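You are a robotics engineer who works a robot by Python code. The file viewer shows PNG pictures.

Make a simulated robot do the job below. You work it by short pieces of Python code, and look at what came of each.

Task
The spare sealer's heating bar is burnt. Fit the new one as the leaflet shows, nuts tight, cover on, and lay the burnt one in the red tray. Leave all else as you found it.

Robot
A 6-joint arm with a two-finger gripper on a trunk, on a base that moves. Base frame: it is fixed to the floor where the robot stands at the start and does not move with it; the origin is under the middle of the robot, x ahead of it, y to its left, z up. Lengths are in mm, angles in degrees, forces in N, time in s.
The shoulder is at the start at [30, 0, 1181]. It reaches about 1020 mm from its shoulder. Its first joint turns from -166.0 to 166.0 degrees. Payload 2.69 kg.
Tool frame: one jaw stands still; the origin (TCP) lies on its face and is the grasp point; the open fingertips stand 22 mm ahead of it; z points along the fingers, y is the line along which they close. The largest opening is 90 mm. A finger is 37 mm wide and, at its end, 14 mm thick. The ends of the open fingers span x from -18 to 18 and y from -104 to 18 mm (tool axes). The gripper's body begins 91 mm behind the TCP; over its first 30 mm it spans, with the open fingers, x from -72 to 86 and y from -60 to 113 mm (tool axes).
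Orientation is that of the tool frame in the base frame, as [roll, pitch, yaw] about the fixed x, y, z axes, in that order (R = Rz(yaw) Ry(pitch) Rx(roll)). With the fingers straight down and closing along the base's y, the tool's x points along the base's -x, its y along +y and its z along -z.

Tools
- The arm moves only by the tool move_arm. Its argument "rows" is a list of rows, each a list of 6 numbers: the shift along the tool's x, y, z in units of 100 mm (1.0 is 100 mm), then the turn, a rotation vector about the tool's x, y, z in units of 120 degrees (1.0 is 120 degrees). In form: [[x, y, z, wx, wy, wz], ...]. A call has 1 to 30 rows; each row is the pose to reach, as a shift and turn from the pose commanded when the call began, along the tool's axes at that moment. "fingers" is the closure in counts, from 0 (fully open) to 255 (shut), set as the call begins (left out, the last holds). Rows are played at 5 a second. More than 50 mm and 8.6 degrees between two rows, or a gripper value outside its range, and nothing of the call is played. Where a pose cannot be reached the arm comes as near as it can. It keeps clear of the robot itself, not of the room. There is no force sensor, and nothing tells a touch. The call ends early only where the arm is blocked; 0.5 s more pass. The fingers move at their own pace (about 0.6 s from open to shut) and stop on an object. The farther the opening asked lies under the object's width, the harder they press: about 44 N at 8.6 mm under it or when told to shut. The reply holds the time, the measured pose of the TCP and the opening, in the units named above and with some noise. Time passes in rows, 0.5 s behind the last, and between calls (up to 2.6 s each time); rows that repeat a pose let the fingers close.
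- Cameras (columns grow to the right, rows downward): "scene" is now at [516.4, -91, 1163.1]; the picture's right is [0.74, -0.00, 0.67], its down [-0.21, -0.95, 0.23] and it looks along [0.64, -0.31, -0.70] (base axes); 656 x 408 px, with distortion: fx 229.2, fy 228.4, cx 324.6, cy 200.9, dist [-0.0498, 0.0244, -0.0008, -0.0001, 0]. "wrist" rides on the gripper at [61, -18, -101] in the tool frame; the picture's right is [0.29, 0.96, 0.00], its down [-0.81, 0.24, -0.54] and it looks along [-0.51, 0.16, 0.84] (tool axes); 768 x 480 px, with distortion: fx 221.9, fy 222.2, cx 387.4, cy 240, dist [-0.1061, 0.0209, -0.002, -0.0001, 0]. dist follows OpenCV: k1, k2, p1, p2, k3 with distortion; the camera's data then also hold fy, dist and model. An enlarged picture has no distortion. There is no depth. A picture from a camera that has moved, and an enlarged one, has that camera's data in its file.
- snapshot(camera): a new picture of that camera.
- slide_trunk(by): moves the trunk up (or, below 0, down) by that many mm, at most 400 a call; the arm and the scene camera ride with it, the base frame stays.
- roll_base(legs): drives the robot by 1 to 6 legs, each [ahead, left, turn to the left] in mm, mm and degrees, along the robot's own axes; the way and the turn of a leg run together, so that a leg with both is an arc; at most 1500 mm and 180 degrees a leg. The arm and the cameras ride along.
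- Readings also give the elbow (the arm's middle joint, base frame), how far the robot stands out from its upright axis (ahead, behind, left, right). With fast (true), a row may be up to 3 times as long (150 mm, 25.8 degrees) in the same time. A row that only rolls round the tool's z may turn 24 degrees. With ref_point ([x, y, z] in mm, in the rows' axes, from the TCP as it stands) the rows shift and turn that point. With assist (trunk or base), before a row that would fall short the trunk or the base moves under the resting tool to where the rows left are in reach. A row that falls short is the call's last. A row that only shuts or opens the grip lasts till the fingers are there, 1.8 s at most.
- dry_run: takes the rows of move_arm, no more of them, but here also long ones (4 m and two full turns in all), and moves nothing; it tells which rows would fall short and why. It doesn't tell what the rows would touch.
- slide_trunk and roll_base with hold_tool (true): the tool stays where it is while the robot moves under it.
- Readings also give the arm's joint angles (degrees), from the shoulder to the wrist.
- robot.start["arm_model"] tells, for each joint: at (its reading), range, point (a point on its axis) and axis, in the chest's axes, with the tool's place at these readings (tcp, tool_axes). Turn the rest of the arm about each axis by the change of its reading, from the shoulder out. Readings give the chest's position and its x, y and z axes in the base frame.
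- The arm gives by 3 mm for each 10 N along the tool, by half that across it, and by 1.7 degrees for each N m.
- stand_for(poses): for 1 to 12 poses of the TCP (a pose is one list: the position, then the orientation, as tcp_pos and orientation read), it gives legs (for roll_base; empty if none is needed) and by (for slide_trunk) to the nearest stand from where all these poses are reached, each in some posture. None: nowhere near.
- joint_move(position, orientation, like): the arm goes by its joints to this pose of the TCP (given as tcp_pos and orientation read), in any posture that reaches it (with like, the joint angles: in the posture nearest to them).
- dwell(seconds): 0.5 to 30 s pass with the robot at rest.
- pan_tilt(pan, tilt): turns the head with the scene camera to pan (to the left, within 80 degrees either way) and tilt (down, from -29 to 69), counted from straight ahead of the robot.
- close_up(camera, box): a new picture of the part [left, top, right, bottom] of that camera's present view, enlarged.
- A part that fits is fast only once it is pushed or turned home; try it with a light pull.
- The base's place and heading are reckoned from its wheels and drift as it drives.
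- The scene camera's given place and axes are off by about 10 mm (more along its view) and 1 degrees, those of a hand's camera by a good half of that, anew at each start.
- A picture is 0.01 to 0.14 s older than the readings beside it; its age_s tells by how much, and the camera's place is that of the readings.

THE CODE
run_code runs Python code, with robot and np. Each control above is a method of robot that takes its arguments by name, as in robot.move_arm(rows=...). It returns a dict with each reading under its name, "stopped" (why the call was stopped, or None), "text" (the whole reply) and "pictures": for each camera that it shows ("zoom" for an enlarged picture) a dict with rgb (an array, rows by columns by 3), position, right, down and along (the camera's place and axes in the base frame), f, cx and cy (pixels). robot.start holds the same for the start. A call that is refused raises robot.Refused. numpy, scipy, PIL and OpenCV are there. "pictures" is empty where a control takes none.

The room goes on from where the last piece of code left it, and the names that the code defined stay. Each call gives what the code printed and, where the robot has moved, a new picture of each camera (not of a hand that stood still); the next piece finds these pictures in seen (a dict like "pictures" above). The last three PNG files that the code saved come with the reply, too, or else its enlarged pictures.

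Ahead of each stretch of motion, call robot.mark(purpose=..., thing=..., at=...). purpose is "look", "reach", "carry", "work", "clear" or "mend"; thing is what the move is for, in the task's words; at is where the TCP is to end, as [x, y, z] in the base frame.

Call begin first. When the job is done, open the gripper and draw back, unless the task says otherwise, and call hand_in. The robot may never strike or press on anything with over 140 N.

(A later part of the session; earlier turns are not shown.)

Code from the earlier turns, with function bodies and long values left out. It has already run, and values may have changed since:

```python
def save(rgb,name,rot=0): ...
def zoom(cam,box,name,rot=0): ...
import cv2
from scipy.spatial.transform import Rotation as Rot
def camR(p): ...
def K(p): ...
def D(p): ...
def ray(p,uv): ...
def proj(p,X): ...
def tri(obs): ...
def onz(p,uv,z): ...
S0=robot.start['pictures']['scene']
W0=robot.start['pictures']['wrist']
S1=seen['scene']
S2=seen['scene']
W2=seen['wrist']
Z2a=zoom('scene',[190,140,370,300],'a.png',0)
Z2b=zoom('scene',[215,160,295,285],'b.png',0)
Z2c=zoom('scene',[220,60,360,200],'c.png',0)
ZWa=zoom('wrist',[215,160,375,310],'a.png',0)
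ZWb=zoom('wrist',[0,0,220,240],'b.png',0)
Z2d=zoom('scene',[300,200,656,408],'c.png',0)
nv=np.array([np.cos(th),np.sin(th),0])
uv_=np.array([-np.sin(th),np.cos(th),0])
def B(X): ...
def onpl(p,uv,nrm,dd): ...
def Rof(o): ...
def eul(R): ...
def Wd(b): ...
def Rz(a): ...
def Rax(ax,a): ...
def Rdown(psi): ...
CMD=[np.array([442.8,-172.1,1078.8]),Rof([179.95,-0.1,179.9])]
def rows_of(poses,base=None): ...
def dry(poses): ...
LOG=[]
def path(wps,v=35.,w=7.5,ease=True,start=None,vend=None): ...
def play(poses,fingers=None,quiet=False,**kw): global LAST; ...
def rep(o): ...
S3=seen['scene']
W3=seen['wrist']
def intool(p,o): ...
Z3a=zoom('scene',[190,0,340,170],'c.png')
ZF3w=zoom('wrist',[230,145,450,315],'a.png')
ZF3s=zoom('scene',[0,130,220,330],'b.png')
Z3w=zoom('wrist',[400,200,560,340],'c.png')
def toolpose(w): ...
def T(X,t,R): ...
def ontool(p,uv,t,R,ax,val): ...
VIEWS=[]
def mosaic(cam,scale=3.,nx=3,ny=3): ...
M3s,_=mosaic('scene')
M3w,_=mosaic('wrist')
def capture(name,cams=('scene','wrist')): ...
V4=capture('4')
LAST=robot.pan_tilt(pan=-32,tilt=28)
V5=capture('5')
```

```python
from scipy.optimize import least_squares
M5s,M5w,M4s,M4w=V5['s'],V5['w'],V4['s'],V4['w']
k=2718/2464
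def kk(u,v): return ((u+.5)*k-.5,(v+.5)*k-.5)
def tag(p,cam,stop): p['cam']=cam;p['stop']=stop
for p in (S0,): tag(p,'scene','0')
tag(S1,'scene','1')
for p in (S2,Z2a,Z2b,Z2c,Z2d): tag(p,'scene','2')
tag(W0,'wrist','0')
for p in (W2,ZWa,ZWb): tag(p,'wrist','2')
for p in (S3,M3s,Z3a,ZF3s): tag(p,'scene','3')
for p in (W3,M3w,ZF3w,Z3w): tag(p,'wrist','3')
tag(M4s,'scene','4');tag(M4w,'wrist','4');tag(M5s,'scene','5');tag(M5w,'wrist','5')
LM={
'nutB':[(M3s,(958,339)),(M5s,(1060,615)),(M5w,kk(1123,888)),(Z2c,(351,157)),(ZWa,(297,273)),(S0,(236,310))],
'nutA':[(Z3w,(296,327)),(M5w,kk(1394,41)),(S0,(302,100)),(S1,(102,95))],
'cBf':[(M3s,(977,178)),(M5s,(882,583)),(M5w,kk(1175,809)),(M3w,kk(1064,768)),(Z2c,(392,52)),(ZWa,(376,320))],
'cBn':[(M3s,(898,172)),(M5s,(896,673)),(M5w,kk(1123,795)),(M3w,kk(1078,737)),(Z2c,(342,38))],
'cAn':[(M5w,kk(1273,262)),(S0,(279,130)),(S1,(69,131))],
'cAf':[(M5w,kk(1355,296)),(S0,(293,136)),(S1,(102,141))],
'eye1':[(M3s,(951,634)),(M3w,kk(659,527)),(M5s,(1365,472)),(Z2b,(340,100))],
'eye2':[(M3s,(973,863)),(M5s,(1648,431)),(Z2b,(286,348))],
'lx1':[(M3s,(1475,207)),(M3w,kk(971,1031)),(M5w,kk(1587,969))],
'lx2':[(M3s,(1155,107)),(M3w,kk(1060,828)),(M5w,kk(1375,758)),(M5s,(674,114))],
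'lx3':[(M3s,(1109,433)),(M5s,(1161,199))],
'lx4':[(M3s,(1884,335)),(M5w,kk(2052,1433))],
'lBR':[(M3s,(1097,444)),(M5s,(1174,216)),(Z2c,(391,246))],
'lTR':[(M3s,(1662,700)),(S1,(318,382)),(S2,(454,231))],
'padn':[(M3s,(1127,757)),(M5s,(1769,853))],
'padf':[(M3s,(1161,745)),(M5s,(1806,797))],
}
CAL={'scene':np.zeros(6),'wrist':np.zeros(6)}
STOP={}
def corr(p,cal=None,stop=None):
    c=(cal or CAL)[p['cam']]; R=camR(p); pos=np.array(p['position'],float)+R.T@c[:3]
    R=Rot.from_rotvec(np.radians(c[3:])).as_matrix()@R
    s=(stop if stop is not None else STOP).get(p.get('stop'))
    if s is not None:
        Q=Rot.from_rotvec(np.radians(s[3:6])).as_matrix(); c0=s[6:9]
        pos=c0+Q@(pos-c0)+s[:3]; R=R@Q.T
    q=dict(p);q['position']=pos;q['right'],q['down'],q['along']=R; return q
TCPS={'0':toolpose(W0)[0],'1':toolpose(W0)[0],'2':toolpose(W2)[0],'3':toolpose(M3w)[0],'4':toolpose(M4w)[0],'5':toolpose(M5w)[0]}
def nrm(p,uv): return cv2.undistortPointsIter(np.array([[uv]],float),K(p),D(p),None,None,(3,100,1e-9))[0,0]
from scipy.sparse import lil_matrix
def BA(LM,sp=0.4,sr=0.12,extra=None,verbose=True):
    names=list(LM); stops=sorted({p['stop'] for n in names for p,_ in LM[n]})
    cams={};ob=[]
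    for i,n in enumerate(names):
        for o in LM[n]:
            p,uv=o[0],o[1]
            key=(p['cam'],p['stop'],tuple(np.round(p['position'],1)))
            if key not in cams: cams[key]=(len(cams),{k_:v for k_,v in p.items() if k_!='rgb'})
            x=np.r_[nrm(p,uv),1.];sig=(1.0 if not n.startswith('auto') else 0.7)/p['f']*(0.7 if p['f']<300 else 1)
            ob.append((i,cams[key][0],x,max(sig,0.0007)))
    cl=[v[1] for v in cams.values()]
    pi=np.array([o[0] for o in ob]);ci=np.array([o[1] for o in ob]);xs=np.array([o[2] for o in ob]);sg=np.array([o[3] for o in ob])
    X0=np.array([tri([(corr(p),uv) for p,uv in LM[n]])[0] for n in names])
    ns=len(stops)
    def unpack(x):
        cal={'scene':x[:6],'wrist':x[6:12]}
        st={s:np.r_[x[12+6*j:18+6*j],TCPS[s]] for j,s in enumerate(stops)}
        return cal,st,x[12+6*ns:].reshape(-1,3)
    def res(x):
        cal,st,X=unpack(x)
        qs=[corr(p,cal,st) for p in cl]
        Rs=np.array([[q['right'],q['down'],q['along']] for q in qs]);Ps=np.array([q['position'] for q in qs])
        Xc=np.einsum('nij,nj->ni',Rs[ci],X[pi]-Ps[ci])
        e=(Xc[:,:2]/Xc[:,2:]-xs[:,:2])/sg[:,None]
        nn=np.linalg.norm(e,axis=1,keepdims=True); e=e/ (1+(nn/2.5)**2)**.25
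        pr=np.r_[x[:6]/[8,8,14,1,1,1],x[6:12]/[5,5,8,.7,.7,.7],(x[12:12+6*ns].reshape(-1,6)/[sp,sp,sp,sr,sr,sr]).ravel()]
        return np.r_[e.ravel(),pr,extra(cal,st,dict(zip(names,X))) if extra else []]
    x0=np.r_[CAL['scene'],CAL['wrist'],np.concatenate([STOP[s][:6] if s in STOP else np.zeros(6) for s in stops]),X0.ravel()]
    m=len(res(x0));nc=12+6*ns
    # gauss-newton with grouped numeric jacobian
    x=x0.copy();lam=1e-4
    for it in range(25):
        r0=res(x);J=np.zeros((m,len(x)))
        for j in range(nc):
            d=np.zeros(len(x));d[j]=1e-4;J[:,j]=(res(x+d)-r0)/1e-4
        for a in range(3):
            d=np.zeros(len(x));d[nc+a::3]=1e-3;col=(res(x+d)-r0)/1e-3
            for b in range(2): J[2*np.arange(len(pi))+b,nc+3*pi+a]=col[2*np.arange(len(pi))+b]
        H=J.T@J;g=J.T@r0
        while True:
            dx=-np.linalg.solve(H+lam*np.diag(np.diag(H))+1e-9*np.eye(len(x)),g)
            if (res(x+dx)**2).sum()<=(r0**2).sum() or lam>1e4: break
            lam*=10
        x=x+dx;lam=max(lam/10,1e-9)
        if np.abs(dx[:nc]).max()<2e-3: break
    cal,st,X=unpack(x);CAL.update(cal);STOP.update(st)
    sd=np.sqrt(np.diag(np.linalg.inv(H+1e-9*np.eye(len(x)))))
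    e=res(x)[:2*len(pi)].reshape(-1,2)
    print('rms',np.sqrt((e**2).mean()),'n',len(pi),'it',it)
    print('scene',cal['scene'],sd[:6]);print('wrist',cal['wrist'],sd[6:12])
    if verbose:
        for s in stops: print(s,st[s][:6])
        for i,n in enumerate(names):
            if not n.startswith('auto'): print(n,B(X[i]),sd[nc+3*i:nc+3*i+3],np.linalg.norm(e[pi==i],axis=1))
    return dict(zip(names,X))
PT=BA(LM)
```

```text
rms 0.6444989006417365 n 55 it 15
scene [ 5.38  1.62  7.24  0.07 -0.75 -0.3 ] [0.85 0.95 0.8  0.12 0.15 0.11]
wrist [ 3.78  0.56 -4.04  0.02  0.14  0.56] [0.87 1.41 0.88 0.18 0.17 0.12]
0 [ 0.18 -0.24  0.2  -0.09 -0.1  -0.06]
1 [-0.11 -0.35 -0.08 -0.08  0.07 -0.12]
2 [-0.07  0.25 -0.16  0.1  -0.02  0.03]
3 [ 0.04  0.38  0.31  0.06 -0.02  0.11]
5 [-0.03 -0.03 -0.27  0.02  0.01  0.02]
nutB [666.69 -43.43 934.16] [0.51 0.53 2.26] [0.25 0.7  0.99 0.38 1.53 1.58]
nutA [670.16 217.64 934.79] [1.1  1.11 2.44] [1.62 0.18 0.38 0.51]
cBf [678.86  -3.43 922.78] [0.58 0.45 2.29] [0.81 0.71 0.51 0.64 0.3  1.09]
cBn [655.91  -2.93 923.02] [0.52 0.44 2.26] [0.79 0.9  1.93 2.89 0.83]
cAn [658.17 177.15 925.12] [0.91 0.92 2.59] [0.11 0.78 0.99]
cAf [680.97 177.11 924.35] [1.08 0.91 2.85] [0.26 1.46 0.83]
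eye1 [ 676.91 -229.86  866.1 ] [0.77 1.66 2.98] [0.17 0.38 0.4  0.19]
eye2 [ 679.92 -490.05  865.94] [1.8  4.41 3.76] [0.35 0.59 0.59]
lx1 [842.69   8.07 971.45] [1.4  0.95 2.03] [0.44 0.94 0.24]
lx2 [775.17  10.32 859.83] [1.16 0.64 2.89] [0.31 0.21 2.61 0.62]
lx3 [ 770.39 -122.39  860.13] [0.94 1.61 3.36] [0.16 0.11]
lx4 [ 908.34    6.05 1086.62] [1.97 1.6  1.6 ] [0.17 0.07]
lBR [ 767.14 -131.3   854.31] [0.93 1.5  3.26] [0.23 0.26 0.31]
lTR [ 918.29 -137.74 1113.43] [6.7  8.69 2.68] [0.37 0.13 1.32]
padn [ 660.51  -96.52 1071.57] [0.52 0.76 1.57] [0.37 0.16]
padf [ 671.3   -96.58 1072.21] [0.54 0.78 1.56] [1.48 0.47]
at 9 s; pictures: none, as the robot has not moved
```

```python
def ortho(p,O,e1,e2,w,h,res):
    q=corr(p); R=camR(q)
    Hm=K(q)@R@np.c_[e1*res,e2*res,O-q['position']]
    im=p['rgb']
    if D(p).any(): im=cv2.undistort(np.asarray(im).astype(np.uint8),K(p),D(p))
    out=cv2.warpPerspective(np.asarray(im).astype(np.uint8),Hm,(w,h),flags=cv2.WARP_INVERSE_MAP|cv2.INTER_LINEAR)
    yy,xx=np.mgrid[0:h,0:w]; out[(Hm[2,0]*xx+Hm[2,1]*yy+Hm[2,2])<=0]=0
    return out,Hm
def automatch(views,O,e1,e2,w,h,res,tagn,win=16,srch=10,maxn=70,thr=0.8):
    ims=[];Hs=[]
    for p in views:
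        im,Hm=ortho(p,O,e1,e2,w,h,res); g=cv2.cvtColor(im,cv2.COLOR_RGB2GRAY).astype(np.float32)
        g=cv2.GaussianBlur(g,(0,0),1.0); ims.append(g);Hs.append(Hm)
    out={};used=[]
    for a in range(len(views)-1):
        m=cv2.erode((ims[a]>0.5).astype(np.uint8),np.ones((2*win+3,2*win+3)))
        c=cv2.goodFeaturesToTrack(np.log(ims[a]+10),400,0.01,win*1.3,mask=m,blockSize=9)
        if c is None: continue
        cnt=0
        for x,y in c[:,0].astype(int):
            if min(x,y)<win+srch+1 or x>=w-win-srch-1 or y>=h-win-srch-1: continue
            if any(abs(x-u)<win and abs(y-v)<win for u,v in used): continue
            tp=ims[a][y-win:y+win+1,x-win:x+win+1]
            obs=[(a,x,y)]
            for b in range(len(views)):
                if b==a: continue
                reg=ims[b][y-win-srch:y+win+srch+1,x-win-srch:x+win+srch+1]
                if reg.min()<0.5: continue
                cc=cv2.matchTemplate(reg,tp,cv2.TM_CCOEFF_NORMED); _,mx,_,(i,j)=cv2.minMaxLoc(cc)
                if mx<thr or min(i,j)<1 or max(i,j)>2*srch-1: continue
                Hh=np.array([[cc[j,i+1]+cc[j,i-1]-2*mx,(cc[j+1,i+1]+cc[j-1,i-1]-cc[j+1,i-1]-cc[j-1,i+1])/4],[0,cc[j+1,i]+cc[j-1,i]-2*mx]]);Hh[1,0]=Hh[0,1]
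                if np.linalg.eigvalsh(-Hh).min()<0.006: continue
                dd=-np.linalg.solve(Hh,[(cc[j,i+1]-cc[j,i-1])/2,(cc[j+1,i]-cc[j-1,i])/2])
                if np.abs(dd).max()>1: continue
                obs.append((b,x+i-srch+dd[0],y+j-srch+dd[1]))
            if len({views[o[0]]['stop']+views[o[0]]['cam'] for o in obs})>=2:
                L=[]
                for b,u,v in obs:
                    z=Hs[b]@[u,v,1];L.append((views[b],tuple(z[:2]/z[2])))
                if np.ptp(np.array([o[0]['position'] for o in L]),axis=0).max()<30: continue
                out[f'auto{tagn}{len(out)}']=L;used.append((x,y));cnt+=1
                if cnt>=maxn: break
    return out
LP=np.array([PT[n] for n in ('lx1','lx2','lx3','lx4','lBR')]);c0=LP.mean(0);ln=np.linalg.svd(LP-c0)[2][2]
le1=np.cross(ln,[0,0,1]);le1/=np.linalg.norm(le1);le2=np.cross(ln,le1)
LO=PT['lx1']-le1*330-le2*170
AL=automatch([M5w,M3s,M3w,M5s,Z2c,ZWa],LO,le1,le2,1650,850,0.4,'L',maxn=45)
AF=automatch([M3w,M5w,M5s,M4s,M3s],np.array([-300,-1500,0.]),np.array([1.,0,0]),np.array([0,1.,0]),700,950,2.0,'F',win=18,srch=8,maxn=45,thr=0.85)
print(len(AL),len(AF))
ALL={**LM,**AL,**AF}
PT=BA(ALL)
fz=np.array([PT[n] for n in AF]);print('floor z',np.median(fz[:,2]),fz[:,2].std())
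```

```text
80 72
rms 0.43316924844216836 n 416 it 5
scene [ 5.01  0.82  8.57  0.06 -0.62 -0.3 ] [0.75 0.72 0.55 0.09 0.08 0.06]
wrist [ 5.59  0.55 -2.85 -0.13  0.42  0.47] [0.54 1.06 0.65 0.07 0.1  0.08]
0 [ 0.21 -0.36  0.25 -0.11 -0.13 -0.12]
1 [-0.18 -0.51 -0.1  -0.11  0.08 -0.21]
2 [-0.16  0.4   0.09  0.12 -0.05  0.12]
3 [ 0.2   0.39  0.3   0.12 -0.07  0.09]
4 [ 0.11  0.03 -0.    0.03 -0.06  0.07]
5 [-0.18  0.06 -0.52 -0.06  0.07 -0.01]
nutB [666.72 -43.46 932.77] [0.44 0.46 1.83] [0.39 0.77 1.29 0.36 1.11 1.67]
nutA [671.5  218.09 932.3 ] [0.81 0.92 1.85] [0.92 0.15 0.64 0.79]
cBf [678.92  -3.48 921.35] [0.49 0.4  1.86] [0.36 1.31 0.84 0.35 0.37 1.16]
cBn [656.01  -3.01 921.68] [0.44 0.38 1.85] [0.79 0.72 2.34 2.43 1.15]
cAn [659.27 177.42 922.54] [0.71 0.77 2.14] [0.17 0.59 1.18]
cAf [682.2  177.28 921.68] [0.85 0.76 2.41] [0.34 1.66 1.03]
eye1 [ 676.59 -230.55  863.96] [0.65 1.35 2.36] [0.68 0.59 0.32 0.77]
eye2 [ 679.24 -488.82  864.51] [1.4  3.56 2.86] [0.41 0.36 0.88]
lx1 [842.91   7.56 969.65] [1.21 0.8  1.69] [0.64 0.88 0.04]
lx2 [775.09  10.02 858.33] [0.93 0.54 2.3 ] [0.6  0.29 2.65 0.79]
lx3 [ 770.14 -122.61  858.48] [0.8  1.4  2.76] [0.15 0.1 ]
lx4 [ 909.42    5.01 1084.24] [1.42 0.98 1.23] [0.86 0.33]
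lBR [ 766.85 -131.35  852.82] [0.79 1.23 2.54] [0.41 0.57 0.53]
lTR [ 922.97 -141.19 1110.53] [6.05 7.91 2.11] [0.48 0.31 1.46]
padn [ 660.44  -96.52 1069.88] [0.46 0.65 1.27] [1.01 0.4 ]
padf [ 671.2   -96.59 1070.52] [0.47 0.66 1.26] [0.92 0.33]
floor z 0.3642167648735938 78.24930903850063
at 9 s; pictures: none, as the robot has not moved
```

```python
def ctool(w):
    t,R=toolpose(w); s=STOP.get(w.get('stop'))
    if s is not None:
        Q=Rot.from_rotvec(np.radians(s[3:6])).as_matrix(); t=s[6:9]+Q@(t-s[6:9])+s[:3];R=Q@R
    return t,R
def draw(p,polys,name,box=None,scale=1.,col=(0,255,0)):
    q=corr(p); im=np.ascontiguousarray(np.asarray(p['rgb']).astype(np.uint8)).copy()
    x0,y0=0,0
    if box is not None:
        x0,y0,x1,y1=[int(b) for b in box];x0=max(x0,0);y0=max(y0,0); im=im[y0:y1,x0:x1]
    im=np.ascontiguousarray(cv2.resize(im,None,fx=scale,fy=scale,interpolation=cv2.INTER_CUBIC))
    for P in polys:
        c=col
        if isinstance(P,tuple): P,c=P
        u=(proj(q,P)-[x0,y0]+.5)*scale-.5
        if len(u)==1: cv2.drawMarker(im,tuple(int(round(a)) for a in u[0]),c,cv2.MARKER_CROSS,9,1)
        else: cv2.polylines(im,[np.round(u*16).astype(np.int32)],False,c,1,cv2.LINE_AA,4)
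    save(im,name)
t5,R5=ctool(M5w);t3,R3=ctool(M3w)
def TW(P,t,R): return np.array(P,float)@R.T+t
face=[[18.5,0,-30],[18.5,0,22],[-18.5,0,22],[-18.5,0,-30]]
draw(M5w,[TW(face,t5,R5),TW([[0,0,0]],t5,R5)],'a.png',[950,550,1650,1150],1.2)
draw(M5s,[TW(face,t5,R5),TW([[0,0,0]],t5,R5)],'b.png',[100,750,750,1350],1.2)
for nm,a,b in [('tip+x',(289,126),(96,129)),('base+x',(234,193),(49,272)),('base-x',(230,325),(273,192)),('tip-x',(300,222),(274,83))]:
    X,e=tri([(corr(ZF3w),a),(corr(ZF3s),b)]); print(nm,T(X,t3,R3),e)
print('wrist cam',T(corr(M5w)['position'],t5,R5),'scene cam',T(corr(M5s)['position'],t5,R5))
for uv in [(333,913),(300,965),(225,1080)]: print(ontool(corr(M5s),uv,t5,R5,1,0))
for uv in [(1247,629),(1241,640),(1222,685),(1200,750),(1243,826),(1184,960)]: print(ontool(corr(M5w),kk(*uv),t5,R5,1,0))
```

```text
tip+x [ 11.82 -47.19   8.22] [0.8, 0.8]
base+x [ 12.2  -45.58 -22.45] [0.2, 0.2]
base-x [-14.52 -45.68 -22.48] [0.2, 0.2]
tip-x [-12.92 -47.07  11.18] [2.5, 2.5]
wrist cam [  61.43  -14.12 -103.16] scene cam [-66.12  57.2  -70.68]
[-18.82   0.    27.72]
[-18.51   0.    19.29]
[-17.84   0.     4.94]
[20.81  0.    8.92]
[16.92  0.   12.49]
[ 2.65  0.   19.6 ]
[-16.37  -0.    20.89]
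[ 17.47   0.   -47.14]
[-11.39   0.   -44.58]
at 9 s; pictures: a.png, b.png
```

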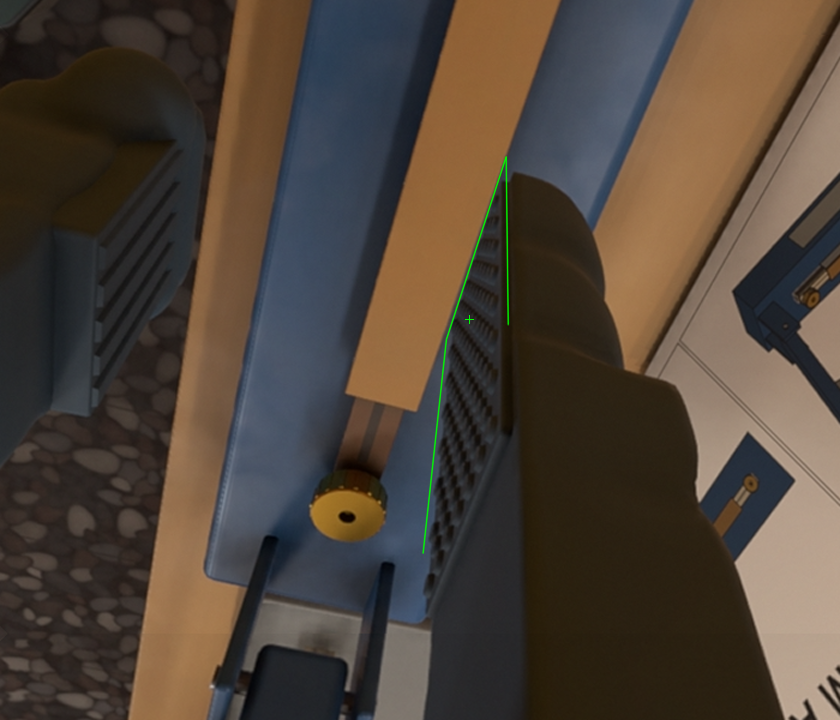

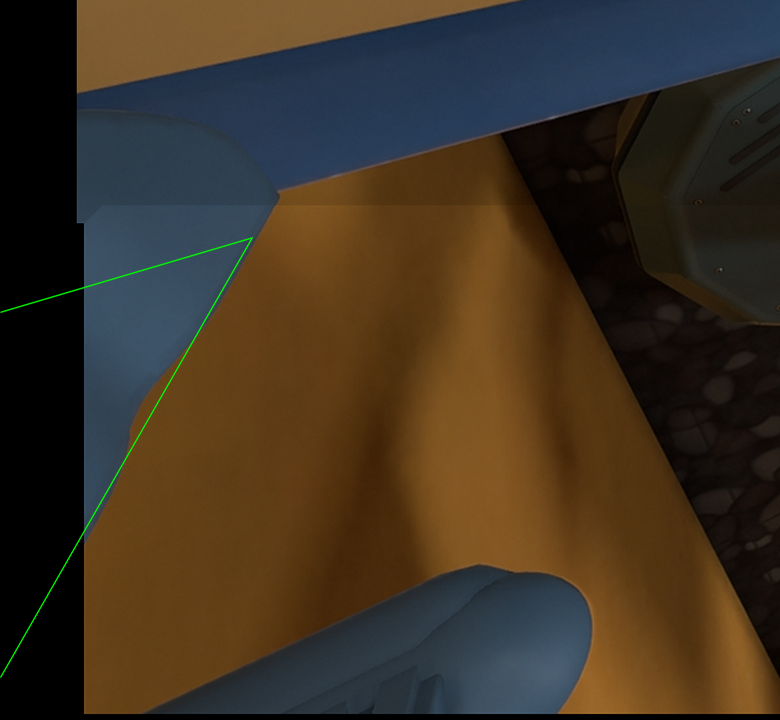

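```python
t2,R2=ctool(W2)
for nm,a,b in [('tip+x',(110,42),(120,262)),('base+x',(100,135),(95,305)),('base-x',(132,303),(178,272)),('tip-x',(150,180),(183,245))]:
    X,e=tri([(corr(ZWa),a),(corr(S2),b)]); print(nm,T(X,t2,R2),e)
save(cv2.resize(np.asarray(S2['rgb'])[220:330,80:220].astype(np.uint8),None,fx=5,fy=5,interpolation=cv2.INTER_CUBIC),'a.png')
def Z(cam,box,name=None,rot=0):
    p=robot.close_up(camera=cam,box=[int(b) for b in box])['pictures']['zoom']; p['cam']=cam;p['stop']=CUR
    if name: save(p['rgb'],name,rot)
    return p
CUR='5'
Z5a=Z('scene',[220,135,330,205],'b.png')
Z5b=Z('wrist',[300,240,400,310],'c.png')
```

```text
tip+x [ 11.9  -88.18  -3.29] [1.1, 1.1]
base+x [ 11.72 -72.98 -29.  ] [0.0, 0.0]
base-x [-15.75 -74.03 -29.1 ] [1.2, 1.2]
tip-x [-13.87 -89.43  -3.5 ] [2.7, 2.7]
at 9 s; pictures: a.png, b.png, c.png
```

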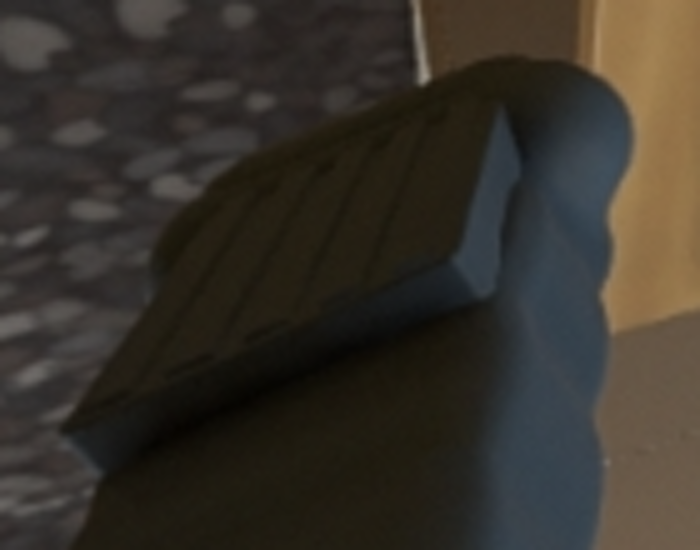

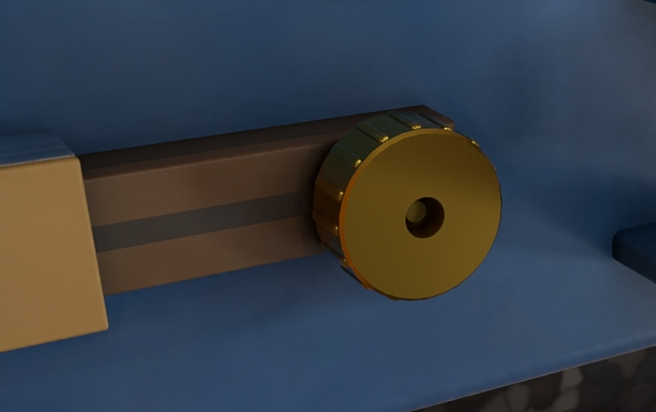

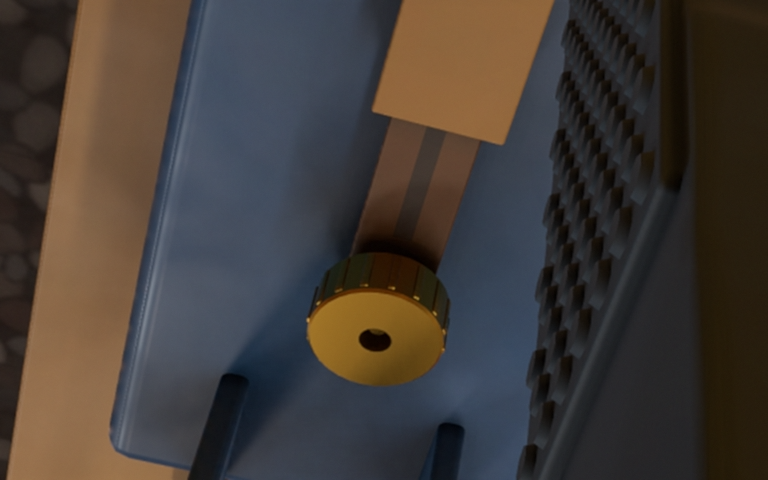

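```python
def ctri(obs):
    X,e=tri([(corr(p),uv) for p,uv in obs]); return B(X),e
def cz(p,uv,z): return B(onz(corr(p),uv,z))
def cn(p,uv,n): return B(onpl(corr(p),uv,nv,n))
def cu(p,uv,u): return B(onpl(corr(p),uv,uv_,u))
print('nutB',ctri([(Z5a,(425,217)),(Z5b,(375,340)),(M3s,(958,339)),(ZWa,(297,273))]))
print('nut rim',[cz(Z5a,uv,932.7) for uv in [(340,222),(501,205),(430,128),(412,300)]],[cz(Z5b,uv,932.7) for uv in [(307,332),(445,340),(378,385),(374,290)]])
print('nut bottom',cu(Z5b,(385,252),-43.5+12.3), cu(Z5a,(315,205),-43.5+12.3))
print('cover corners',ctri([(Z5a,(77,155)),(Z5b,(503,144))]),ctri([(Z5a,(108,329)),(Z5b,(373,110))]))
print('cheek near foot',ctri([(M3s,(876,449)),(M5s,(1159,630)),(M5w,kk(1066,904))]),'far',ctri([(M3s,(994,438)),(M5s,(1161,489)),(M5w,kk(1154,924))]))
print('cheek top far',ctri([(M3s,(1061,519)),(M5s,(1306,530)),(M5w,kk(1139,1037))]),ctri([(M3s,(1061,595)),(M5s,(1394,517)),(M5w,kk(1124,1075))]))
print('body corner near',ctri([(M3s,(832,528)),(M5w,kk(1018,933)),(Z2c,(192,280))]),'far',ctri([(M5s,(1245,408)),(M5w,kk(1183,967))]))
print('body A corners',ctri([(Z3w,(413,263)),(S0,(252,48))]),ctri([(Z3w,(308,362)),(S0,(324,84)),(S1,(143,76))]))
for z in (918,920,922): print(z,'bar edges',[cz(Z5a,uv,z) for uv in [(85,178),(105,294),(320,145),(325,254)]],[cz(Z5b,uv,z) for uv in [(391,120),(479,141)]])
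print('bar side',[cn(Z5a,uv,676) for uv in [(200,163),(200,140),(453,123),(422,105)]])
print('cover side',[cn(Z5a,uv,679) for uv in [(77,155),(52,131)]],[cn(ZWa,uv,656) for uv in [(398,290),(406,277),(630,425),(630,398)]])
print('bench corner at wall',cz(Z3w,(515,211),851))
print('wall/floor',[cz(M3w,kk(*uv),0) for uv in [(1314,636),(1717,14)]],[cz(M5w,kk(*uv),0) for uv in [(1097,120),(865,14)]],[cz(M5s,uv,0) for uv in [(520,865),(755,1335)]])
print('bench edge',[cz(M5w,kk(*uv),851) for uv in [(1113,14),(1030,560),(940,1170)]],[cz(M3w,kk(*uv),851) for uv in [(220,14),(840,390),(1314,638)]])
print('bench R corner',ctri([(M5w,kk(940,1172)),(M3s,(855,938)),(M5s,(1632,566))]))
print('leaflet bottom',[cz(M5w,kk(*uv),853) for uv in [(1775,14),(1350,778)]])
```

```text
nutB (array([666.85, -43.58, 932.91]), [0.4, 0.5, 0.1, 0.3])
nut rim [array([668.08, -31.7 , 932.7 ]), array([665.78, -55.25, 932.7 ]), array([678.36, -45.27, 932.7 ]), array([654.83, -40.88, 932.7 ])] [array([655.46, -45.22, 932.7 ]), array([679.1 , -39.72, 932.7 ]), array([670.1 , -54.49, 932.7 ]), array([664.7 , -31.74, 932.7 ])]
nut bottom [665.07 -31.2  923.54] [668.26 -31.2  925.38]
cover corners (array([679.11,  -3.28, 921.32]), [0.3, 0.3]) (array([656.31,  -2.65, 921.92]), [0.5, 0.5])
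cheek near foot (array([642.7 , -92.18, 904.84]), [0.3, 0.2, 0.4]) far (array([688.99, -93.04, 904.72]), [0.2, 0.2, 0.1])
cheek top far (array([689.54, -92.74, 967.74]), [0.3, 0.7, 0.6]) (array([ 689.58, -124.75,  968.47]), [1.7, 1.0, 1.4])
body corner near (array([ 621.68, -125.16,  901.83]), [0.4, 0.2, 0.3]) far (array([ 711.56, -123.44,  904.57]), [1.2, 1.2])
body A corners (array([600.38, 226.35, 946.73]), [4.5, 4.5]) (array([716.64, 269.05, 902.63]), [1.3, 1.5, 0.8])
918 bar edges [array([674.82,  -4.44, 918.  ]), array([659.03,  -4.13, 918.  ]), array([673.83, -35.45, 918.  ]), array([658.  , -34.48, 918.  ])] [array([660.06,  -6.45, 918.  ]), array([675.55,  -6.31, 918.  ])]
920 bar edges [array([675.46,  -4.08, 920.  ]), array([659.85,  -3.78, 920.  ]), array([674.48, -34.72, 920.  ]), array([658.84, -33.77, 920.  ])] [array([660.04,  -4.87, 920.  ]), array([675.37,  -4.73, 920.  ])]
922 bar edges [array([676.1 ,  -3.71, 922.  ]), array([660.68,  -3.42, 922.  ]), array([675.14, -34.  , 922.  ]), array([659.68, -33.05, 922.  ])] [array([660.01,  -3.28, 922.  ]), array([675.19,  -3.14, 922.  ])]
bar side [array([676.  , -17.44, 923.53]), array([676.  , -20.43, 913.98]), array([676.  , -52.29, 925.1 ]), array([676.  , -52.56, 914.66])]
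cover side [array([679.  ,  -3.36, 921.7 ]), array([679.  ,  -3.05, 909.8 ])] [array([656.  ,  -3.42, 920.83]), array([656.  ,  -3.52, 909.67]), array([656.  , 140.49, 919.71]), array([656.  , 138.69, 899.71])]
bench corner at wall [596.   346.06 851.  ]
wall/floor [array([825.82, 349.81,   0.  ]), array([-144.07,  370.9 ,    0.  ])] [array([395.88, 358.19,   0.  ]), array([102.87, 366.63,   0.  ])] [array([ 93.2 , 364.05,   0.  ]), array([-1253.77,   405.64,     0.  ])]
bench edge [array([595.3 , 226.53, 851.  ]), array([591.25,  57.09, 851.  ]), array([ 579.1 , -554.34,  851.  ])] [array([ 556.82, -383.38,  851.  ]), array([ 576.85, -164.68,  851.  ]), array([580.59,  94.77, 851.  ])]
bench R corner (array([ 577.42, -559.62,  850.97]), [1.8, 1.3, 0.9])
leaflet bottom [array([781.74, 282.69, 853.  ]), array([771.42,  -7.98, 853.  ])]
at 9 s; pictures: none, as the robot has not moved
```

```python
dA=PT['nutA']-PT['nutB']; th=np.arctan2(dA[1],dA[0])-np.pi/2; print(np.degrees(th),np.linalg.norm(dA))
nv=np.array([np.cos(th),np.sin(th),0]);uv_=np.array([-np.sin(th),np.cos(th),0])
for n in LM: print(n,B(PT[n]))
print('grey corner far-right',ctri([(M5s,(1718,280)),(M3s,(1060,848)),(Z2b,(377,341))]))
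print('grey corner near-right',ctri([(M3s,(929,900)),(Z2b,(227,386))]))
print('grey near-left',ctri([(M3s,(868,580)),(Z2b,(272,32)),(M3w,kk(765,482))]))
print('grey far-left',ctri([(M5s,(1315,246)),(M3s,(1082,541))]))
print('red near-right',ctri([(M5s,(1712,230)),(Z2b,(404,320)),(M3w,kk(62,465))]))
for z in (865,):
    print('grey rim',[cz(M5s,uv,z) for uv in [(1303,270),(1290,440),(1340,244),(1700,273),(1719,290),(1662,480),(1640,493),(1400,545)]])
    print('red rim',[cz(Z2b,uv,z) for uv in [(402,314),(605,8),(412,322),(472,312),(482,303),(655,55)]],[cz(M5s,uv,z) for uv in [(1535,88),(1700,228),(1725,222),(1780,88)]])
print('cradle',ctri([(M5s,(1415,418)),(M3s,(984,670))]),ctri([(M5s,(1427,500)),(M3s,(918,684))]),ctri([(M5s,(1589,402)),(M3s,(990,808))]))
print('newbar corners',ctri([(M5s,(1347,457)),(M3s,(962,618)),(M3w,kk(686,551))]),ctri([(M5s,(1345,492)),(M3s,(936,622)),(M3w,kk(687,523))]))
n0=B(PT['nutB'])[0]
print('arm far edge',[cn(M5s,uv,n0+13) for uv in [(1270,548),(1700,640),(2170,748)]],'near',[cn(M5s,uv,n0-13) for uv in [(1258,640),(1770,838)]])
print('pad',[cn(M5s,uv,n0-6) for uv in [(1769,853),(2168,1010)]],[cn(M3s,uv,n0-6) for uv in [(1127,757),(1450,1343)]],[cn(M3s,uv,n0+6) for uv in [(1161,745),(1508,1343)]])
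print('box',[cz(M3w,kk(*uv),z) for uv,z in [((1000,313),0),((990,277),200),((1213,413),200)]],ctri([(M3w,kk(990,277)),(W2,(303,71))]),ctri([(M3w,kk(1213,413)),(W2,(371,129))]))
print('cabinet',ctri([(M3w,kk(552,73)),(Z2b,(55,110))]), cz(M3w,kk(444,175),0),cz(M3w,kk(428,40),0))
```

```text
-24.548617571461545 261.5938119733067
nutB [667.4  -31.25 932.77]
nutA [667.4  230.34 932.3 ]
cBf [678.87   8.94 921.35]
cBn [655.95   8.99 921.68]
cAn [655.91 189.46 922.54]
cAf [678.84 189.73 921.68]
eye1 [ 680.7  -218.13  863.96]
eye2 [ 688.08 -476.31  864.51]
lx1 [842.63  22.98 969.65]
lx2 [774.78  24.2  858.33]
lx3 [ 772.25 -108.49  858.48]
lx4 [ 909.17   21.65 1084.24]
lBR [ 769.12 -117.29  852.82]
lTR [ 925.4  -124.27 1110.53]
padn [ 662.1   -84.42 1069.88]
padf [ 672.85  -84.29 1070.52]
grey corner far-right (array([ 772.17, -509.02,  863.7 ]), [1.5, 1.4, 1.5])
grey corner near-right (array([ 649.12, -515.4 ,  861.24]), [0.4, 0.4])
grey near-left (array([ 645.19, -187.89,  839.12]), [1.0, 0.9, 0.5])
grey far-left (array([ 763.94, -175.52,  858.93]), [1.8, 1.8])
red near-right (array([ 795.24, -488.87,  858.35]), [0.9, 4.1, 4.6])
grey rim [array([ 755.93, -167.35,  865.  ]), array([ 696.69, -169.1 ,  865.  ]), array([ 765.33, -184.82,  865.  ]), array([ 773.67, -476.58,  865.  ]), array([ 766.79, -507.65,  865.  ]), array([ 655.11, -517.31,  865.  ]), array([ 648.6 , -491.28,  865.  ]), array([ 643.15, -250.93,  865.  ])]
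red rim [array([ 788.13, -473.97,  865.  ]), array([ 851.55, -152.36,  865.  ]), array([ 802.91, -492.58,  865.  ]), array([ 870.76, -506.31,  865.  ]), array([ 877.96, -494.69,  865.  ]), array([ 926.55, -195.67,  865.  ])] [array([ 826.22, -284.9 ,  865.  ]), array([ 793.87, -459.84,  865.  ]), array([ 799.02, -486.95,  865.  ]), array([ 859.87, -500.07,  865.  ])]
cradle (array([ 702.06, -259.01,  856.28]), [1.5, 1.5]) (array([ 662.6 , -258.72,  863.57]), [5.7, 5.7]) (array([ 706.01, -417.35,  854.39]), [1.4, 1.4])
newbar corners (array([ 687.64, -206.72,  863.34]), [0.6, 1.0, 0.5]) (array([ 672.57, -206.77,  863.5 ]), [0.4, 0.3, 0.6])
arm far edge [array([680.4 , -89.51, 946.29]), array([ 680.4 , -116.92, 1041.24]), array([ 680.4 , -129.12, 1096.4 ])] near [array([654.4 , -86.18, 948.39]), array([ 654.4 , -103.78, 1066.16])]
pad [array([ 661.4 ,  -85.64, 1069.66]), array([ 661.4 ,  -91.7 , 1106.99])] [array([ 661.4 ,  -82.95, 1071.14]), array([ 661.4 , -105.47, 1202.03])] [array([ 673.4 ,  -85.32, 1069.57]), array([ 673.4 , -109.38, 1209.1 ])]
box [array([ 596.61, -362.9 ,    0.  ]), array([ 547.06, -322.56,  200.  ]), array([547.71,  -0.47, 200.  ])] (array([ 547.97, -328.28,  196.08]), [4.2, 4.2]) (array([557.73,  -3.98,  50.48]), [2.7, 2.7])
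cabinet (array([ 618.85, -911.6 ,   81.35]), [3.6, 3.6]) [  818.57 -1123.19     0.  ] [  667.7  -1122.48     0.  ]
at 9 s; pictures: none, as the robot has not moved
```

```python
for o in LOG+[LAST]:
    R=Rof(o['orientation']); print(o['stands out'],o['tcp_pos'],'dir in tool',R.T@[1,0,0],'ext',o['stands out'][0]-o['tcp_pos'][0]-0.9,o['head pan, tilt'])
print('wall',[cz(M3w,kk(*uv),0) for uv in [(1314,636),(1717,14)]],cz(Z3w,(515,211),851),[cz(M3w,kk(*uv),851) for uv in [(1617,817),(1441,975)]])
print('wall/bench tri',ctri([(M3w,kk(1619,816)),(W2,(465,299))]))
print('corner',[cn(S1,uv,1085) for uv in [(360,146),(480,151)]],[cn(S0,uv,1085) for uv in [(530,151),(650,157)]])
print('bench back',cz(M3s,(1328,748),851),cz(M3s,(1408,590),851))
print('shelf',[cn(S1,uv,1085) for uv in [(505,155),(490,400)]],cu(S1,(622,75),340),cu(S1,(655,42),360))
print('lamp',[cz(S1,uv,1400) for uv in [(605,160),(640,157),(640,400)]])
def pose6(b,R): return list(map(float,np.r_[Wd(b),eul(R)]))
ps=[pose6([679,230,944],Rdown(0)),pose6([690,-345,880],Rdown(0)),pose6([760,-345,880],Rdown(0)),pose6([880,-330,880],Rdown(-11))]
print(robot.stand_for(poses=ps)['text'])
```

```text
[600.0, 270.0, 270.0, 270.0] [508.3, -196.8, 1073.0] dir in tool [-0.97  0.23 -0.  ] ext 90.79999999999998 [-29.9, 52.0]
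[746.0, 270.0, 270.0, 282.0] [652.3, -186.1, 1017.0] dir in tool [0.4  0.92 0.  ] ext 92.80000000000004 [-29.9, 52.0]
[761.0, 270.0, 270.0, 301.0] [652.4, -186.1, 1017.2] dir in tool [0.39 0.92 0.  ] ext 107.70000000000002 [-32.0, 28.0]
wall [array([819.28, 364.87,   0.  ]), array([-150.83,  368.21,    0.  ])] [589.57 356.91 851.  ] [array([590.33, 356.19, 851.  ]), array([779.88, 356.83, 851.  ])]
wall/bench tri (array([597.83, 385.06, 822.76]), [1.5, 1.5])
corner [array([1085.  ,  334.67, 1095.98]), array([1085.  ,  332.93, 1355.17])] [array([1085.  ,  338.74, 1108.14]), array([1085.  ,  337.36, 1240.57])]
bench back [1145.64 -552.8   851.  ] [1136.2  -304.87  851.  ]
shelf [array([1085.  ,  326.28, 1401.08]), array([1085. , -152.8, 1407. ])] [ 856.2   340.   1414.33] [ 841.12  360.   1421.73]
lamp [array([ 845.3 ,  243.23, 1400.  ]), array([ 813.49,  235.9 , 1400.  ]), array([ 816.26,   36.54, 1400.  ])]
legs: [[150.0, -300.0, 0.0]]
by: 0.0
at 9 s; pictures: scene, wrist
```

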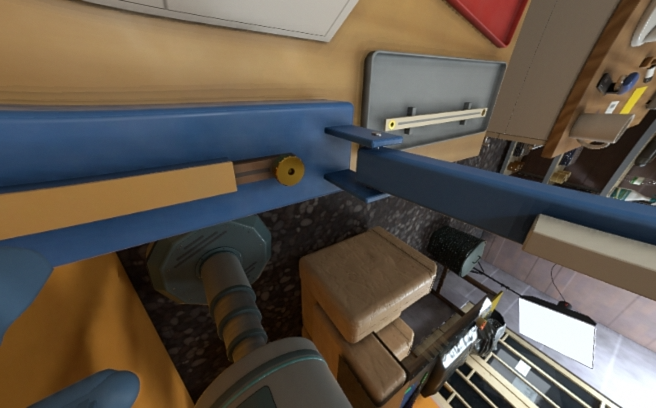

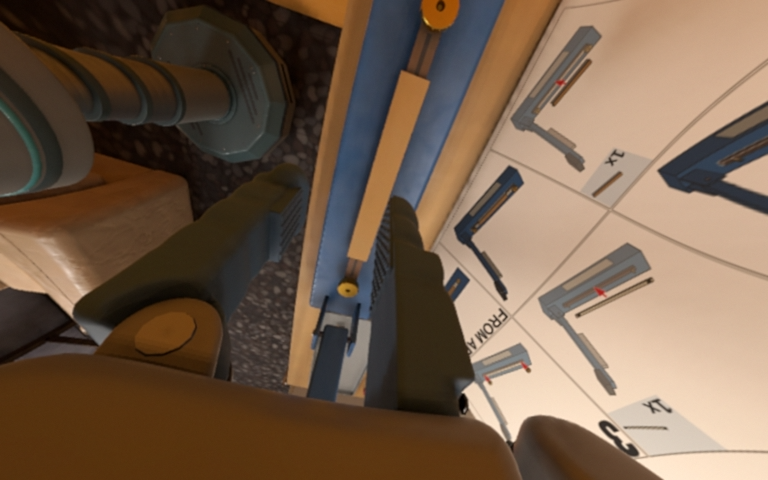

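```python
def totool(p,t,R):
    q=corr(p);q=dict(q);q['position']=R.T@(q['position']-t)
    for k_ in ('right','down','along'): q[k_]=R.T@np.array(q[k_])
    return q
a3=totool(M3s,t3,R3);a5=totool(M5s,t5,R5);w5=totool(M5w,t5,R5)
sil=[(a3,uv) for uv in [(664,635),(655,600),(630,577),(600,568),(660,662)]]+[(a5,uv) for uv in [(593,1272),(585,1245),(562,1230),(535,1227),(588,1302),(572,1332)]]
def f(x): 
    out=[]
    for p,uv in sil:
        o,d=ray(p,uv);out.append(np.linalg.norm(np.cross(x[:3]-o,d))-x[3])
    return out
s=least_squares(f,[-10,-55,12,8]);print('-x bulb',s.x,np.round(s.fun,2))
sil=[(w5,kk(*uv)) for uv in [(915,547),(945,534),(975,540),(1000,560),(1012,585)]]+[(a3,uv) for uv in [(231,700),(240,675),(262,652),(236,730),(250,748)]]
s=least_squares(f,[10,-55,12,8]);print('+x bulb',s.x,np.round(s.fun,2))
print('body edge z=-91',[ontool(corr(M5w),kk(*uv),t5,R5,2,-91) for uv in [(40,1140),(230,1107),(700,1170),(1170,1235),(1450,1275),(1560,1330),(1650,1490)]])
print('heel',[ontool(corr(M5w),kk(*uv),t5,R5,0,x) for uv in [(243,985)] for x in (15,20,25)])
print('pivot cap',[ontool(corr(M5w),kk(558,1035),t5,R5,0,x) for x in (20,25)])
print('fixed back',[ontool(corr(M5w),kk(*uv),t5,R5,0,17) for uv in [(1290,650),(1317,700),(1333,778),(1372,790),(1388,870),(1485,1145),(1468,1235)]])
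AM=robot.start['arm_model']
def FKall(q,chest,axes=np.eye(3)):
    Rr=np.eye(3);tt=np.zeros(3);pts=[]
    for i in range(7):
        p=np.array(AM['point'][i]);ax=np.array(AM['axis'][i]);pts.append(Rr@p+tt)
        if i==2: continue
        Q=Rax(ax,q[i]-AM['at'][i]); tt=tt+Rr@(p-Q@p);Rr=Rr@Q
    A=np.array(axes).T
    return chest+A@(Rr@np.array(AM['tcp'])+tt),A@Rr@np.array(AM['tool_axes']).T,np.array(pts)@A.T+chest
p,R,pts=FKall(LAST['joint angles'],np.array(LAST['chest position']),LAST['chest axes']);print(p,LAST['tcp_pos'],eul(R),LAST['orientation'])
```

```text
-x bulb [-16.45 -55.42  11.46   8.65] [-0.98 -0.58 -0.1  -0.01 -0.18  0.48  0.41  0.12  0.    0.49  0.34]
+x bulb [ 10.98 -55.38  11.12  10.12] [-0.05  0.14 -0.02 -0.18 -0.14  0.03  0.09  0.19  0.01 -0.07]
body edge z=-91 [array([ 20.34, -54.38, -91.  ]), array([ 26.23, -44.94, -91.  ]), array([ 26.42, -27.8 , -91.  ]), array([ 26.42,  -6.74, -91.  ]), array([ 26.27,   8.43, -91.  ]), array([ 20.67,  18.66, -91.  ]), array([-18.76,  54.85, -91.  ])]
heel [array([ 15.  , -61.11, -81.19]), array([ 20.  , -56.05, -83.56]), array([ 25.  , -50.99, -85.92])]
pivot cap [array([ 20.  , -41.34, -83.49]), array([ 25.  , -38.05, -85.86])]
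fixed back [array([17.  , 10.7 , 14.67]), array([17.  , 14.38, -5.72]), array([ 17.  ,  14.04, -30.5 ]), array([ 17.  ,  20.14, -30.97]), array([ 17.  ,  18.83, -48.16]), array([ 17.  ,  20.33, -79.01]), array([ 17.  ,  16.56, -85.37])]
[ 650.13 -185.54 1020.39] [652.4, -186.1, 1017.2] [179.55   0.21  66.77] [179.8, 0.1, 66.8]
at 9 s; pictures: none, as the robot has not moved
```

```python
def IK(p,R,q0,chest,axes=np.eye(3)):
    idx=[0,1,3,4,5,6]
    def f(x):
        q=np.zeros(7);q[idx]=x;pp,RR,_=FKall(q,chest,axes)
        return np.r_[pp-p,Rot.from_matrix(RR@R.T).as_rotvec()*300]
    s=least_squares(f,np.array(q0,float)[idx]);q=np.zeros(7);q[idx]=s.x;return q,np.linalg.norm(s.fun)
ch=Wd([150,-130,1181])+[3,0,0]
for b,psi in [([679,100,930],0),([505,-120,990],0),([570,-120,990],180),([750,-400,880],0),([850,-330,880],169),([655,230,944],140),([655,230,944],290)]:
    q,e=IK(Wd(b),Rdown(psi),[20,40,0,80,0,55,100-psi],ch);print(b,psi,q,round(e,1))
print('armchair',[cz(M5s,uv,0) for uv in [(1095,1075),(1090,900),(1320,790)]],[cz(M5w,kk(*uv),0) for uv in [(315,480),(530,540),(635,575),(660,695)]])
print('armchair top',ctri([(M5s,(1245,1130)),(M5w,kk(130,760))]))
def headcam(pan,tilt):
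    t=np.radians(tilt);p=np.radians(pan)
    fw=np.array([np.sin(p)*np.cos(t),-np.sin(t),np.cos(p)*np.cos(t)]);up=np.array([np.sin(p)*np.sin(t),np.cos(t),np.cos(p)*np.sin(t)])
    return fw,up,np.cross(up,fw)
data=[(-42.2,18.4,(-1,0),91.4),(-70,18.4,(-1,0),96.4),(-30,52,(-1,0),80.4),(-30,52,(-.97,.23),90.8),(-30,52,(.4,.92),92.8),(-32,28,(.39,.92),107.7),(-30,52,(-.92,.4),95),(-32,28,(-.92,.39),114)]
def f(x):
    o=[]
    for pan,tilt,d,e in data:
        fw,up,sd=headcam(pan,tilt);d=np.array([*d,0]);c=np.array([0,89,-166])+x[0]*fw+x[1]*up
        o.append(c@d+np.sqrt((x[2]*fw@d)**2+(x[3]*up@d)**2+(x[4]*sd@d)**2)-e)
    return o
s=least_squares(f,[40,0,50,50,50]);print(s.x,np.round(s.fun,1))
```

```text
[679, 100, 930] 0 [  1.22  42.51   0.   103.24   0.08  34.38 113.26] 0.0
[505, -120, 990] 0 [ 25.16  16.32   0.   141.82  -0.03  22.01  89.42] 0.0
[570, -120, 990] 180 [ 25.05  21.97   0.   131.15  -0.03  27.02 -90.48] 0.0
[750, -400, 880] 0 [50.88 56.82  0.   81.62 -0.11 41.68 63.74] 0.0
[850, -330, 880] 169 [ 42.16  65.46   0.    62.26  -0.07  52.41 -96.57] 0.0
[655, 230, 944] 140 [-11.4   45.32   0.    93.97   0.11  40.82 -14.14] 0.0
[655, 230, 944] 290 [ -11.39   45.32    0.     93.98    0.11   40.82 -164.15] 0.0
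armchair [array([-1029.2 ,  -489.13,     0.  ]), array([-403.93, -494.79,    0.  ]), array([ -358.08, -1219.27,     0.  ])] [array([-816.61, -495.91,    0.  ]), array([-487.22, -493.37,    0.  ]), array([-316.43, -503.96,    0.  ]), array([-316.17, -770.17,    0.  ])]
armchair top (array([  27.42, -272.17,  790.92]), [3.2, 3.2])
[50.34  4.91 47.75 53.53 65.55] [ 0.1  0.6 -0.7  0.2 -0.3 -0.4  3.6 -3.2]
at 9 s; pictures: none, as the robot has not moved
```

```python
robot.mark(purpose='reach',thing='cover',at=list(Wd([679,99,930])))
LAST=robot.roll_base(legs=[[82,-180,0]],hold_tool=True); rep(LAST); print(LAST['text'])
```

```text
t 13.6 B [ 674.72   93.8  1016.5 ] err [ 4.42 -5.48  1.5 ] rot err [-0.29 -0.3  -0.2 ] open 45.7 q [0.4, 32.3, 0.0, 104.4, -0.5, 43.0, 113.2] chest z 1180.8
time_s: 13.6
tcp_pos: [652.7, -195.0, 1016.5]
orientation: [179.7, 0.3, 66.3]
opening: 45.7
joint angles: [0.4, 32.3, 0.0, 104.4, -0.5, 43.0, 113.2]
elbow: [360.7, -188.3, 1507.6]
trunk travel left (down, up): [-250.0, 290.0]
robot x, y, heading: [80.3, -183.9, -0.3]
stands out: [680.0, 270.0, 270.0, 270.0]
chest position: [87.1, -185.7, 1180.8]
chest axes: [[1.0, -0.0061, -0.0032], [0.0061, 1.0, 0.0004], [0.0032, -0.0004, 1.0]]
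head pan, tilt: [-32.0, 28.0]
at 14 s; pictures: scene, wrist
```

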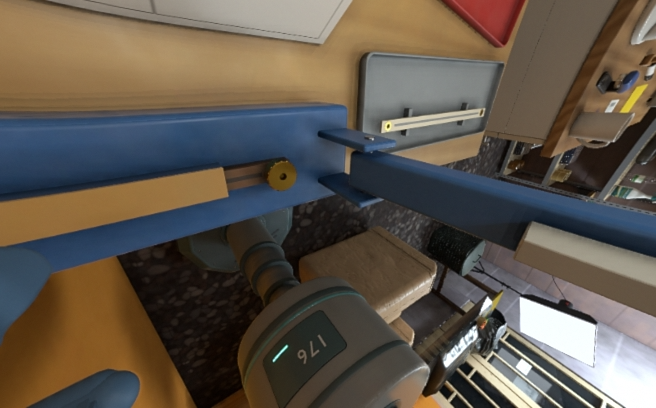

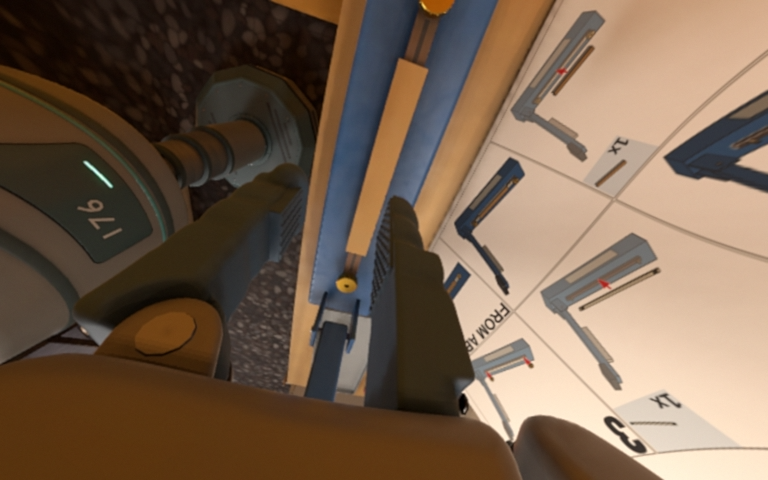

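```python
NSTOP=[5]
def newstop():
    global CUR
    NSTOP[0]+=1;CUR=str(NSTOP[0]);return CUR
def capture(cams=('scene','wrist')):
    s=newstop();v=dict(name=s,pt=tuple(LAST['head pan, tilt']),o=LAST)
    for c in cams: v[c[0]],_=mosaic(c);tag(v[c[0]],c,s)
    w=robot.snapshot(camera='wrist')['pictures']['wrist']
    TCPS[s]=toolpose(w)[0];v['tool']=toolpose(w)
    STOP[s]=np.r_[BASEC[:3]+np.cross(np.radians(BASEC[3:6]),TCPS[s]-BASEC[6:9]),BASEC[3:6],TCPS[s]]
    VIEWS.append(v);return v
BASEC=np.r_[np.zeros(6),PT['nutB']]
LPts=np.array([PT[n] for n in AL]);c0=LPts.mean(0);ln=np.linalg.svd(LPts-c0)[2][2];print('leaflet plane rms',((LPts-c0)@ln).std())
le1=np.cross(ln,[0,0,1]);le1/=np.linalg.norm(le1);le2=np.cross(ln,le1)
LO=PT['lx1']-((PT['lx1']-c0)@ln)*ln-le1*330-le2*170
def gray(im): return cv2.GaussianBlur(cv2.cvtColor(im,cv2.COLOR_RGB2GRAY).astype(np.float32),(0,0),1.0)
def match_to(ref,p,O,e1,e2,w,h,res,pts,win=20,srch=14,thr=.8):
    im,Hm=ortho(p,O,e1,e2,w,h,res);g=gray(im);out=[]
    for x,y in pts:
        if min(x,y)<win+srch+1 or x>=w-win-srch-1 or y>=h-win-srch-1: continue
        reg=g[y-win-srch:y+win+srch+1,x-win-srch:x+win+srch+1]
        if reg.min()<.5: continue
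        cc=cv2.matchTemplate(reg,ref[y-win:y+win+1,x-win:x+win+1],cv2.TM_CCOEFF_NORMED);_,mx,_,(i,j)=cv2.minMaxLoc(cc)
        if mx<thr or min(i,j)<1 or max(i,j)>2*srch-1: continue
        Hh=np.array([[cc[j,i+1]+cc[j,i-1]-2*mx,(cc[j+1,i+1]+cc[j-1,i-1]-cc[j+1,i-1]-cc[j-1,i+1])/4],[0,cc[j+1,i]+cc[j-1,i]-2*mx]]);Hh[1,0]=Hh[0,1]
        if np.linalg.eigvalsh(-Hh).min()<0.004: continue
        dd=-np.linalg.solve(Hh,[(cc[j,i+1]-cc[j,i-1])/2,(cc[j+1,i]-cc[j-1,i])/2])
        z=Hm@[x+i-srch+dd[0],y+j-srch+dd[1],1];out.append((O+e1*x*res+e2*y*res,p,z[:2]/z[2]))
    return out
def mkref(p,O,e1,e2,w,h,res,win=20,n=150):
    g=gray(ortho(p,O,e1,e2,w,h,res)[0]);m=cv2.erode((g>60).astype(np.uint8)|cv2.morphologyEx((g>60).astype(np.uint8),cv2.MORPH_CLOSE,np.ones((75,75))),np.ones((2*win+5,2*win+5)))
    c=cv2.goodFeaturesToTrack(g,n,0.01,win,mask=m,blockSize=9)[:,0].astype(int)
    bb=np.array([B(O+e1*x*res+e2*y*res) for x,y in c]);c=c[(bb[:,2]>862)&(bb[:,1]>-105)&(bb[:,1]<300)&(bb[:,2]<1100)]
    return dict(ref=g,O=O,e1=e1,e2=e2,w=w,h=h,res=res,pts=c)
REFS=[mkref(p,LO,le1,le2,1650,850,0.4) for p in (M5w,M3s)]
def localize(v,extra=(),srch=20,sp=3.,sr=.5,quiet=False):
    s=v['name'];x00=STOP[s][:6].copy()
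    for it in range(2):
        ob=[(X,p,np.array(uv,float)) for X,p,uv in extra]*4
        for rf in REFS:
            for c in 'sw':
                if c in v: ob+=match_to(p=v[c],srch=srch if it==0 else 5,**rf)
        if len(ob)<6: print('too few',len(ob));return
        ps={id(o[1]):o[1] for o in ob}
        def f(x):
            st={s:np.r_[x,TCPS[s]]};e=[]
            for k_,p in ps.items():
                oo=[o for o in ob if id(o[1])==k_]
                e.append((proj(corr(p,None,st),[o[0] for o in oo])-np.array([o[2] for o in oo])).ravel()*680/p['f'])
            return np.r_[np.concatenate(e),(x-x00)/[sp,sp,sp,sr,sr,sr]]
        r_=least_squares(f,STOP[s][:6],loss='cauchy',f_scale=1.);STOP[s]=np.r_[r_.x,TCPS[s]]
    sd=np.sqrt(np.diag(np.linalg.inv(r_.jac.T@r_.jac)))
    if not quiet: print('loc',s,len(ob),'med',round(np.median(np.abs(r_.fun)),2),'dpos',B(r_.x[:3]),'drot',B(r_.x[3:]),'sd',sd)
V6=capture();localize(V6)
def circ(c,r,n=48): a=np.linspace(0,2*np.pi,n+1);return np.array(c)+r*np.c_[np.cos(a),np.sin(a),0*a]
cov=np.array([PT[n] for n in ('cBf','cBn','cAn','cAf','cBf')])
draw(V6['w'],[cov,circ(PT['nutA'],12),circ(PT['nutB'],12)],'a.png',[1050,0,1750,1100],.8)
draw(V6['s'],[cov,circ(PT['nutB'],12),[PT['eye1']],[PT['eye2']]],'b.png',[700,350,1750,750],.9)
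```

```text
leaflet plane rms 0.5944260250532227
loc 6 121 med 0.14 dpos [-2.47  2.   -1.46] drot [-0.11  0.13 -0.15] sd [0.1  0.13 0.18 0.03 0.05 0.04]
at 14 s; pictures: a.png, b.png
```

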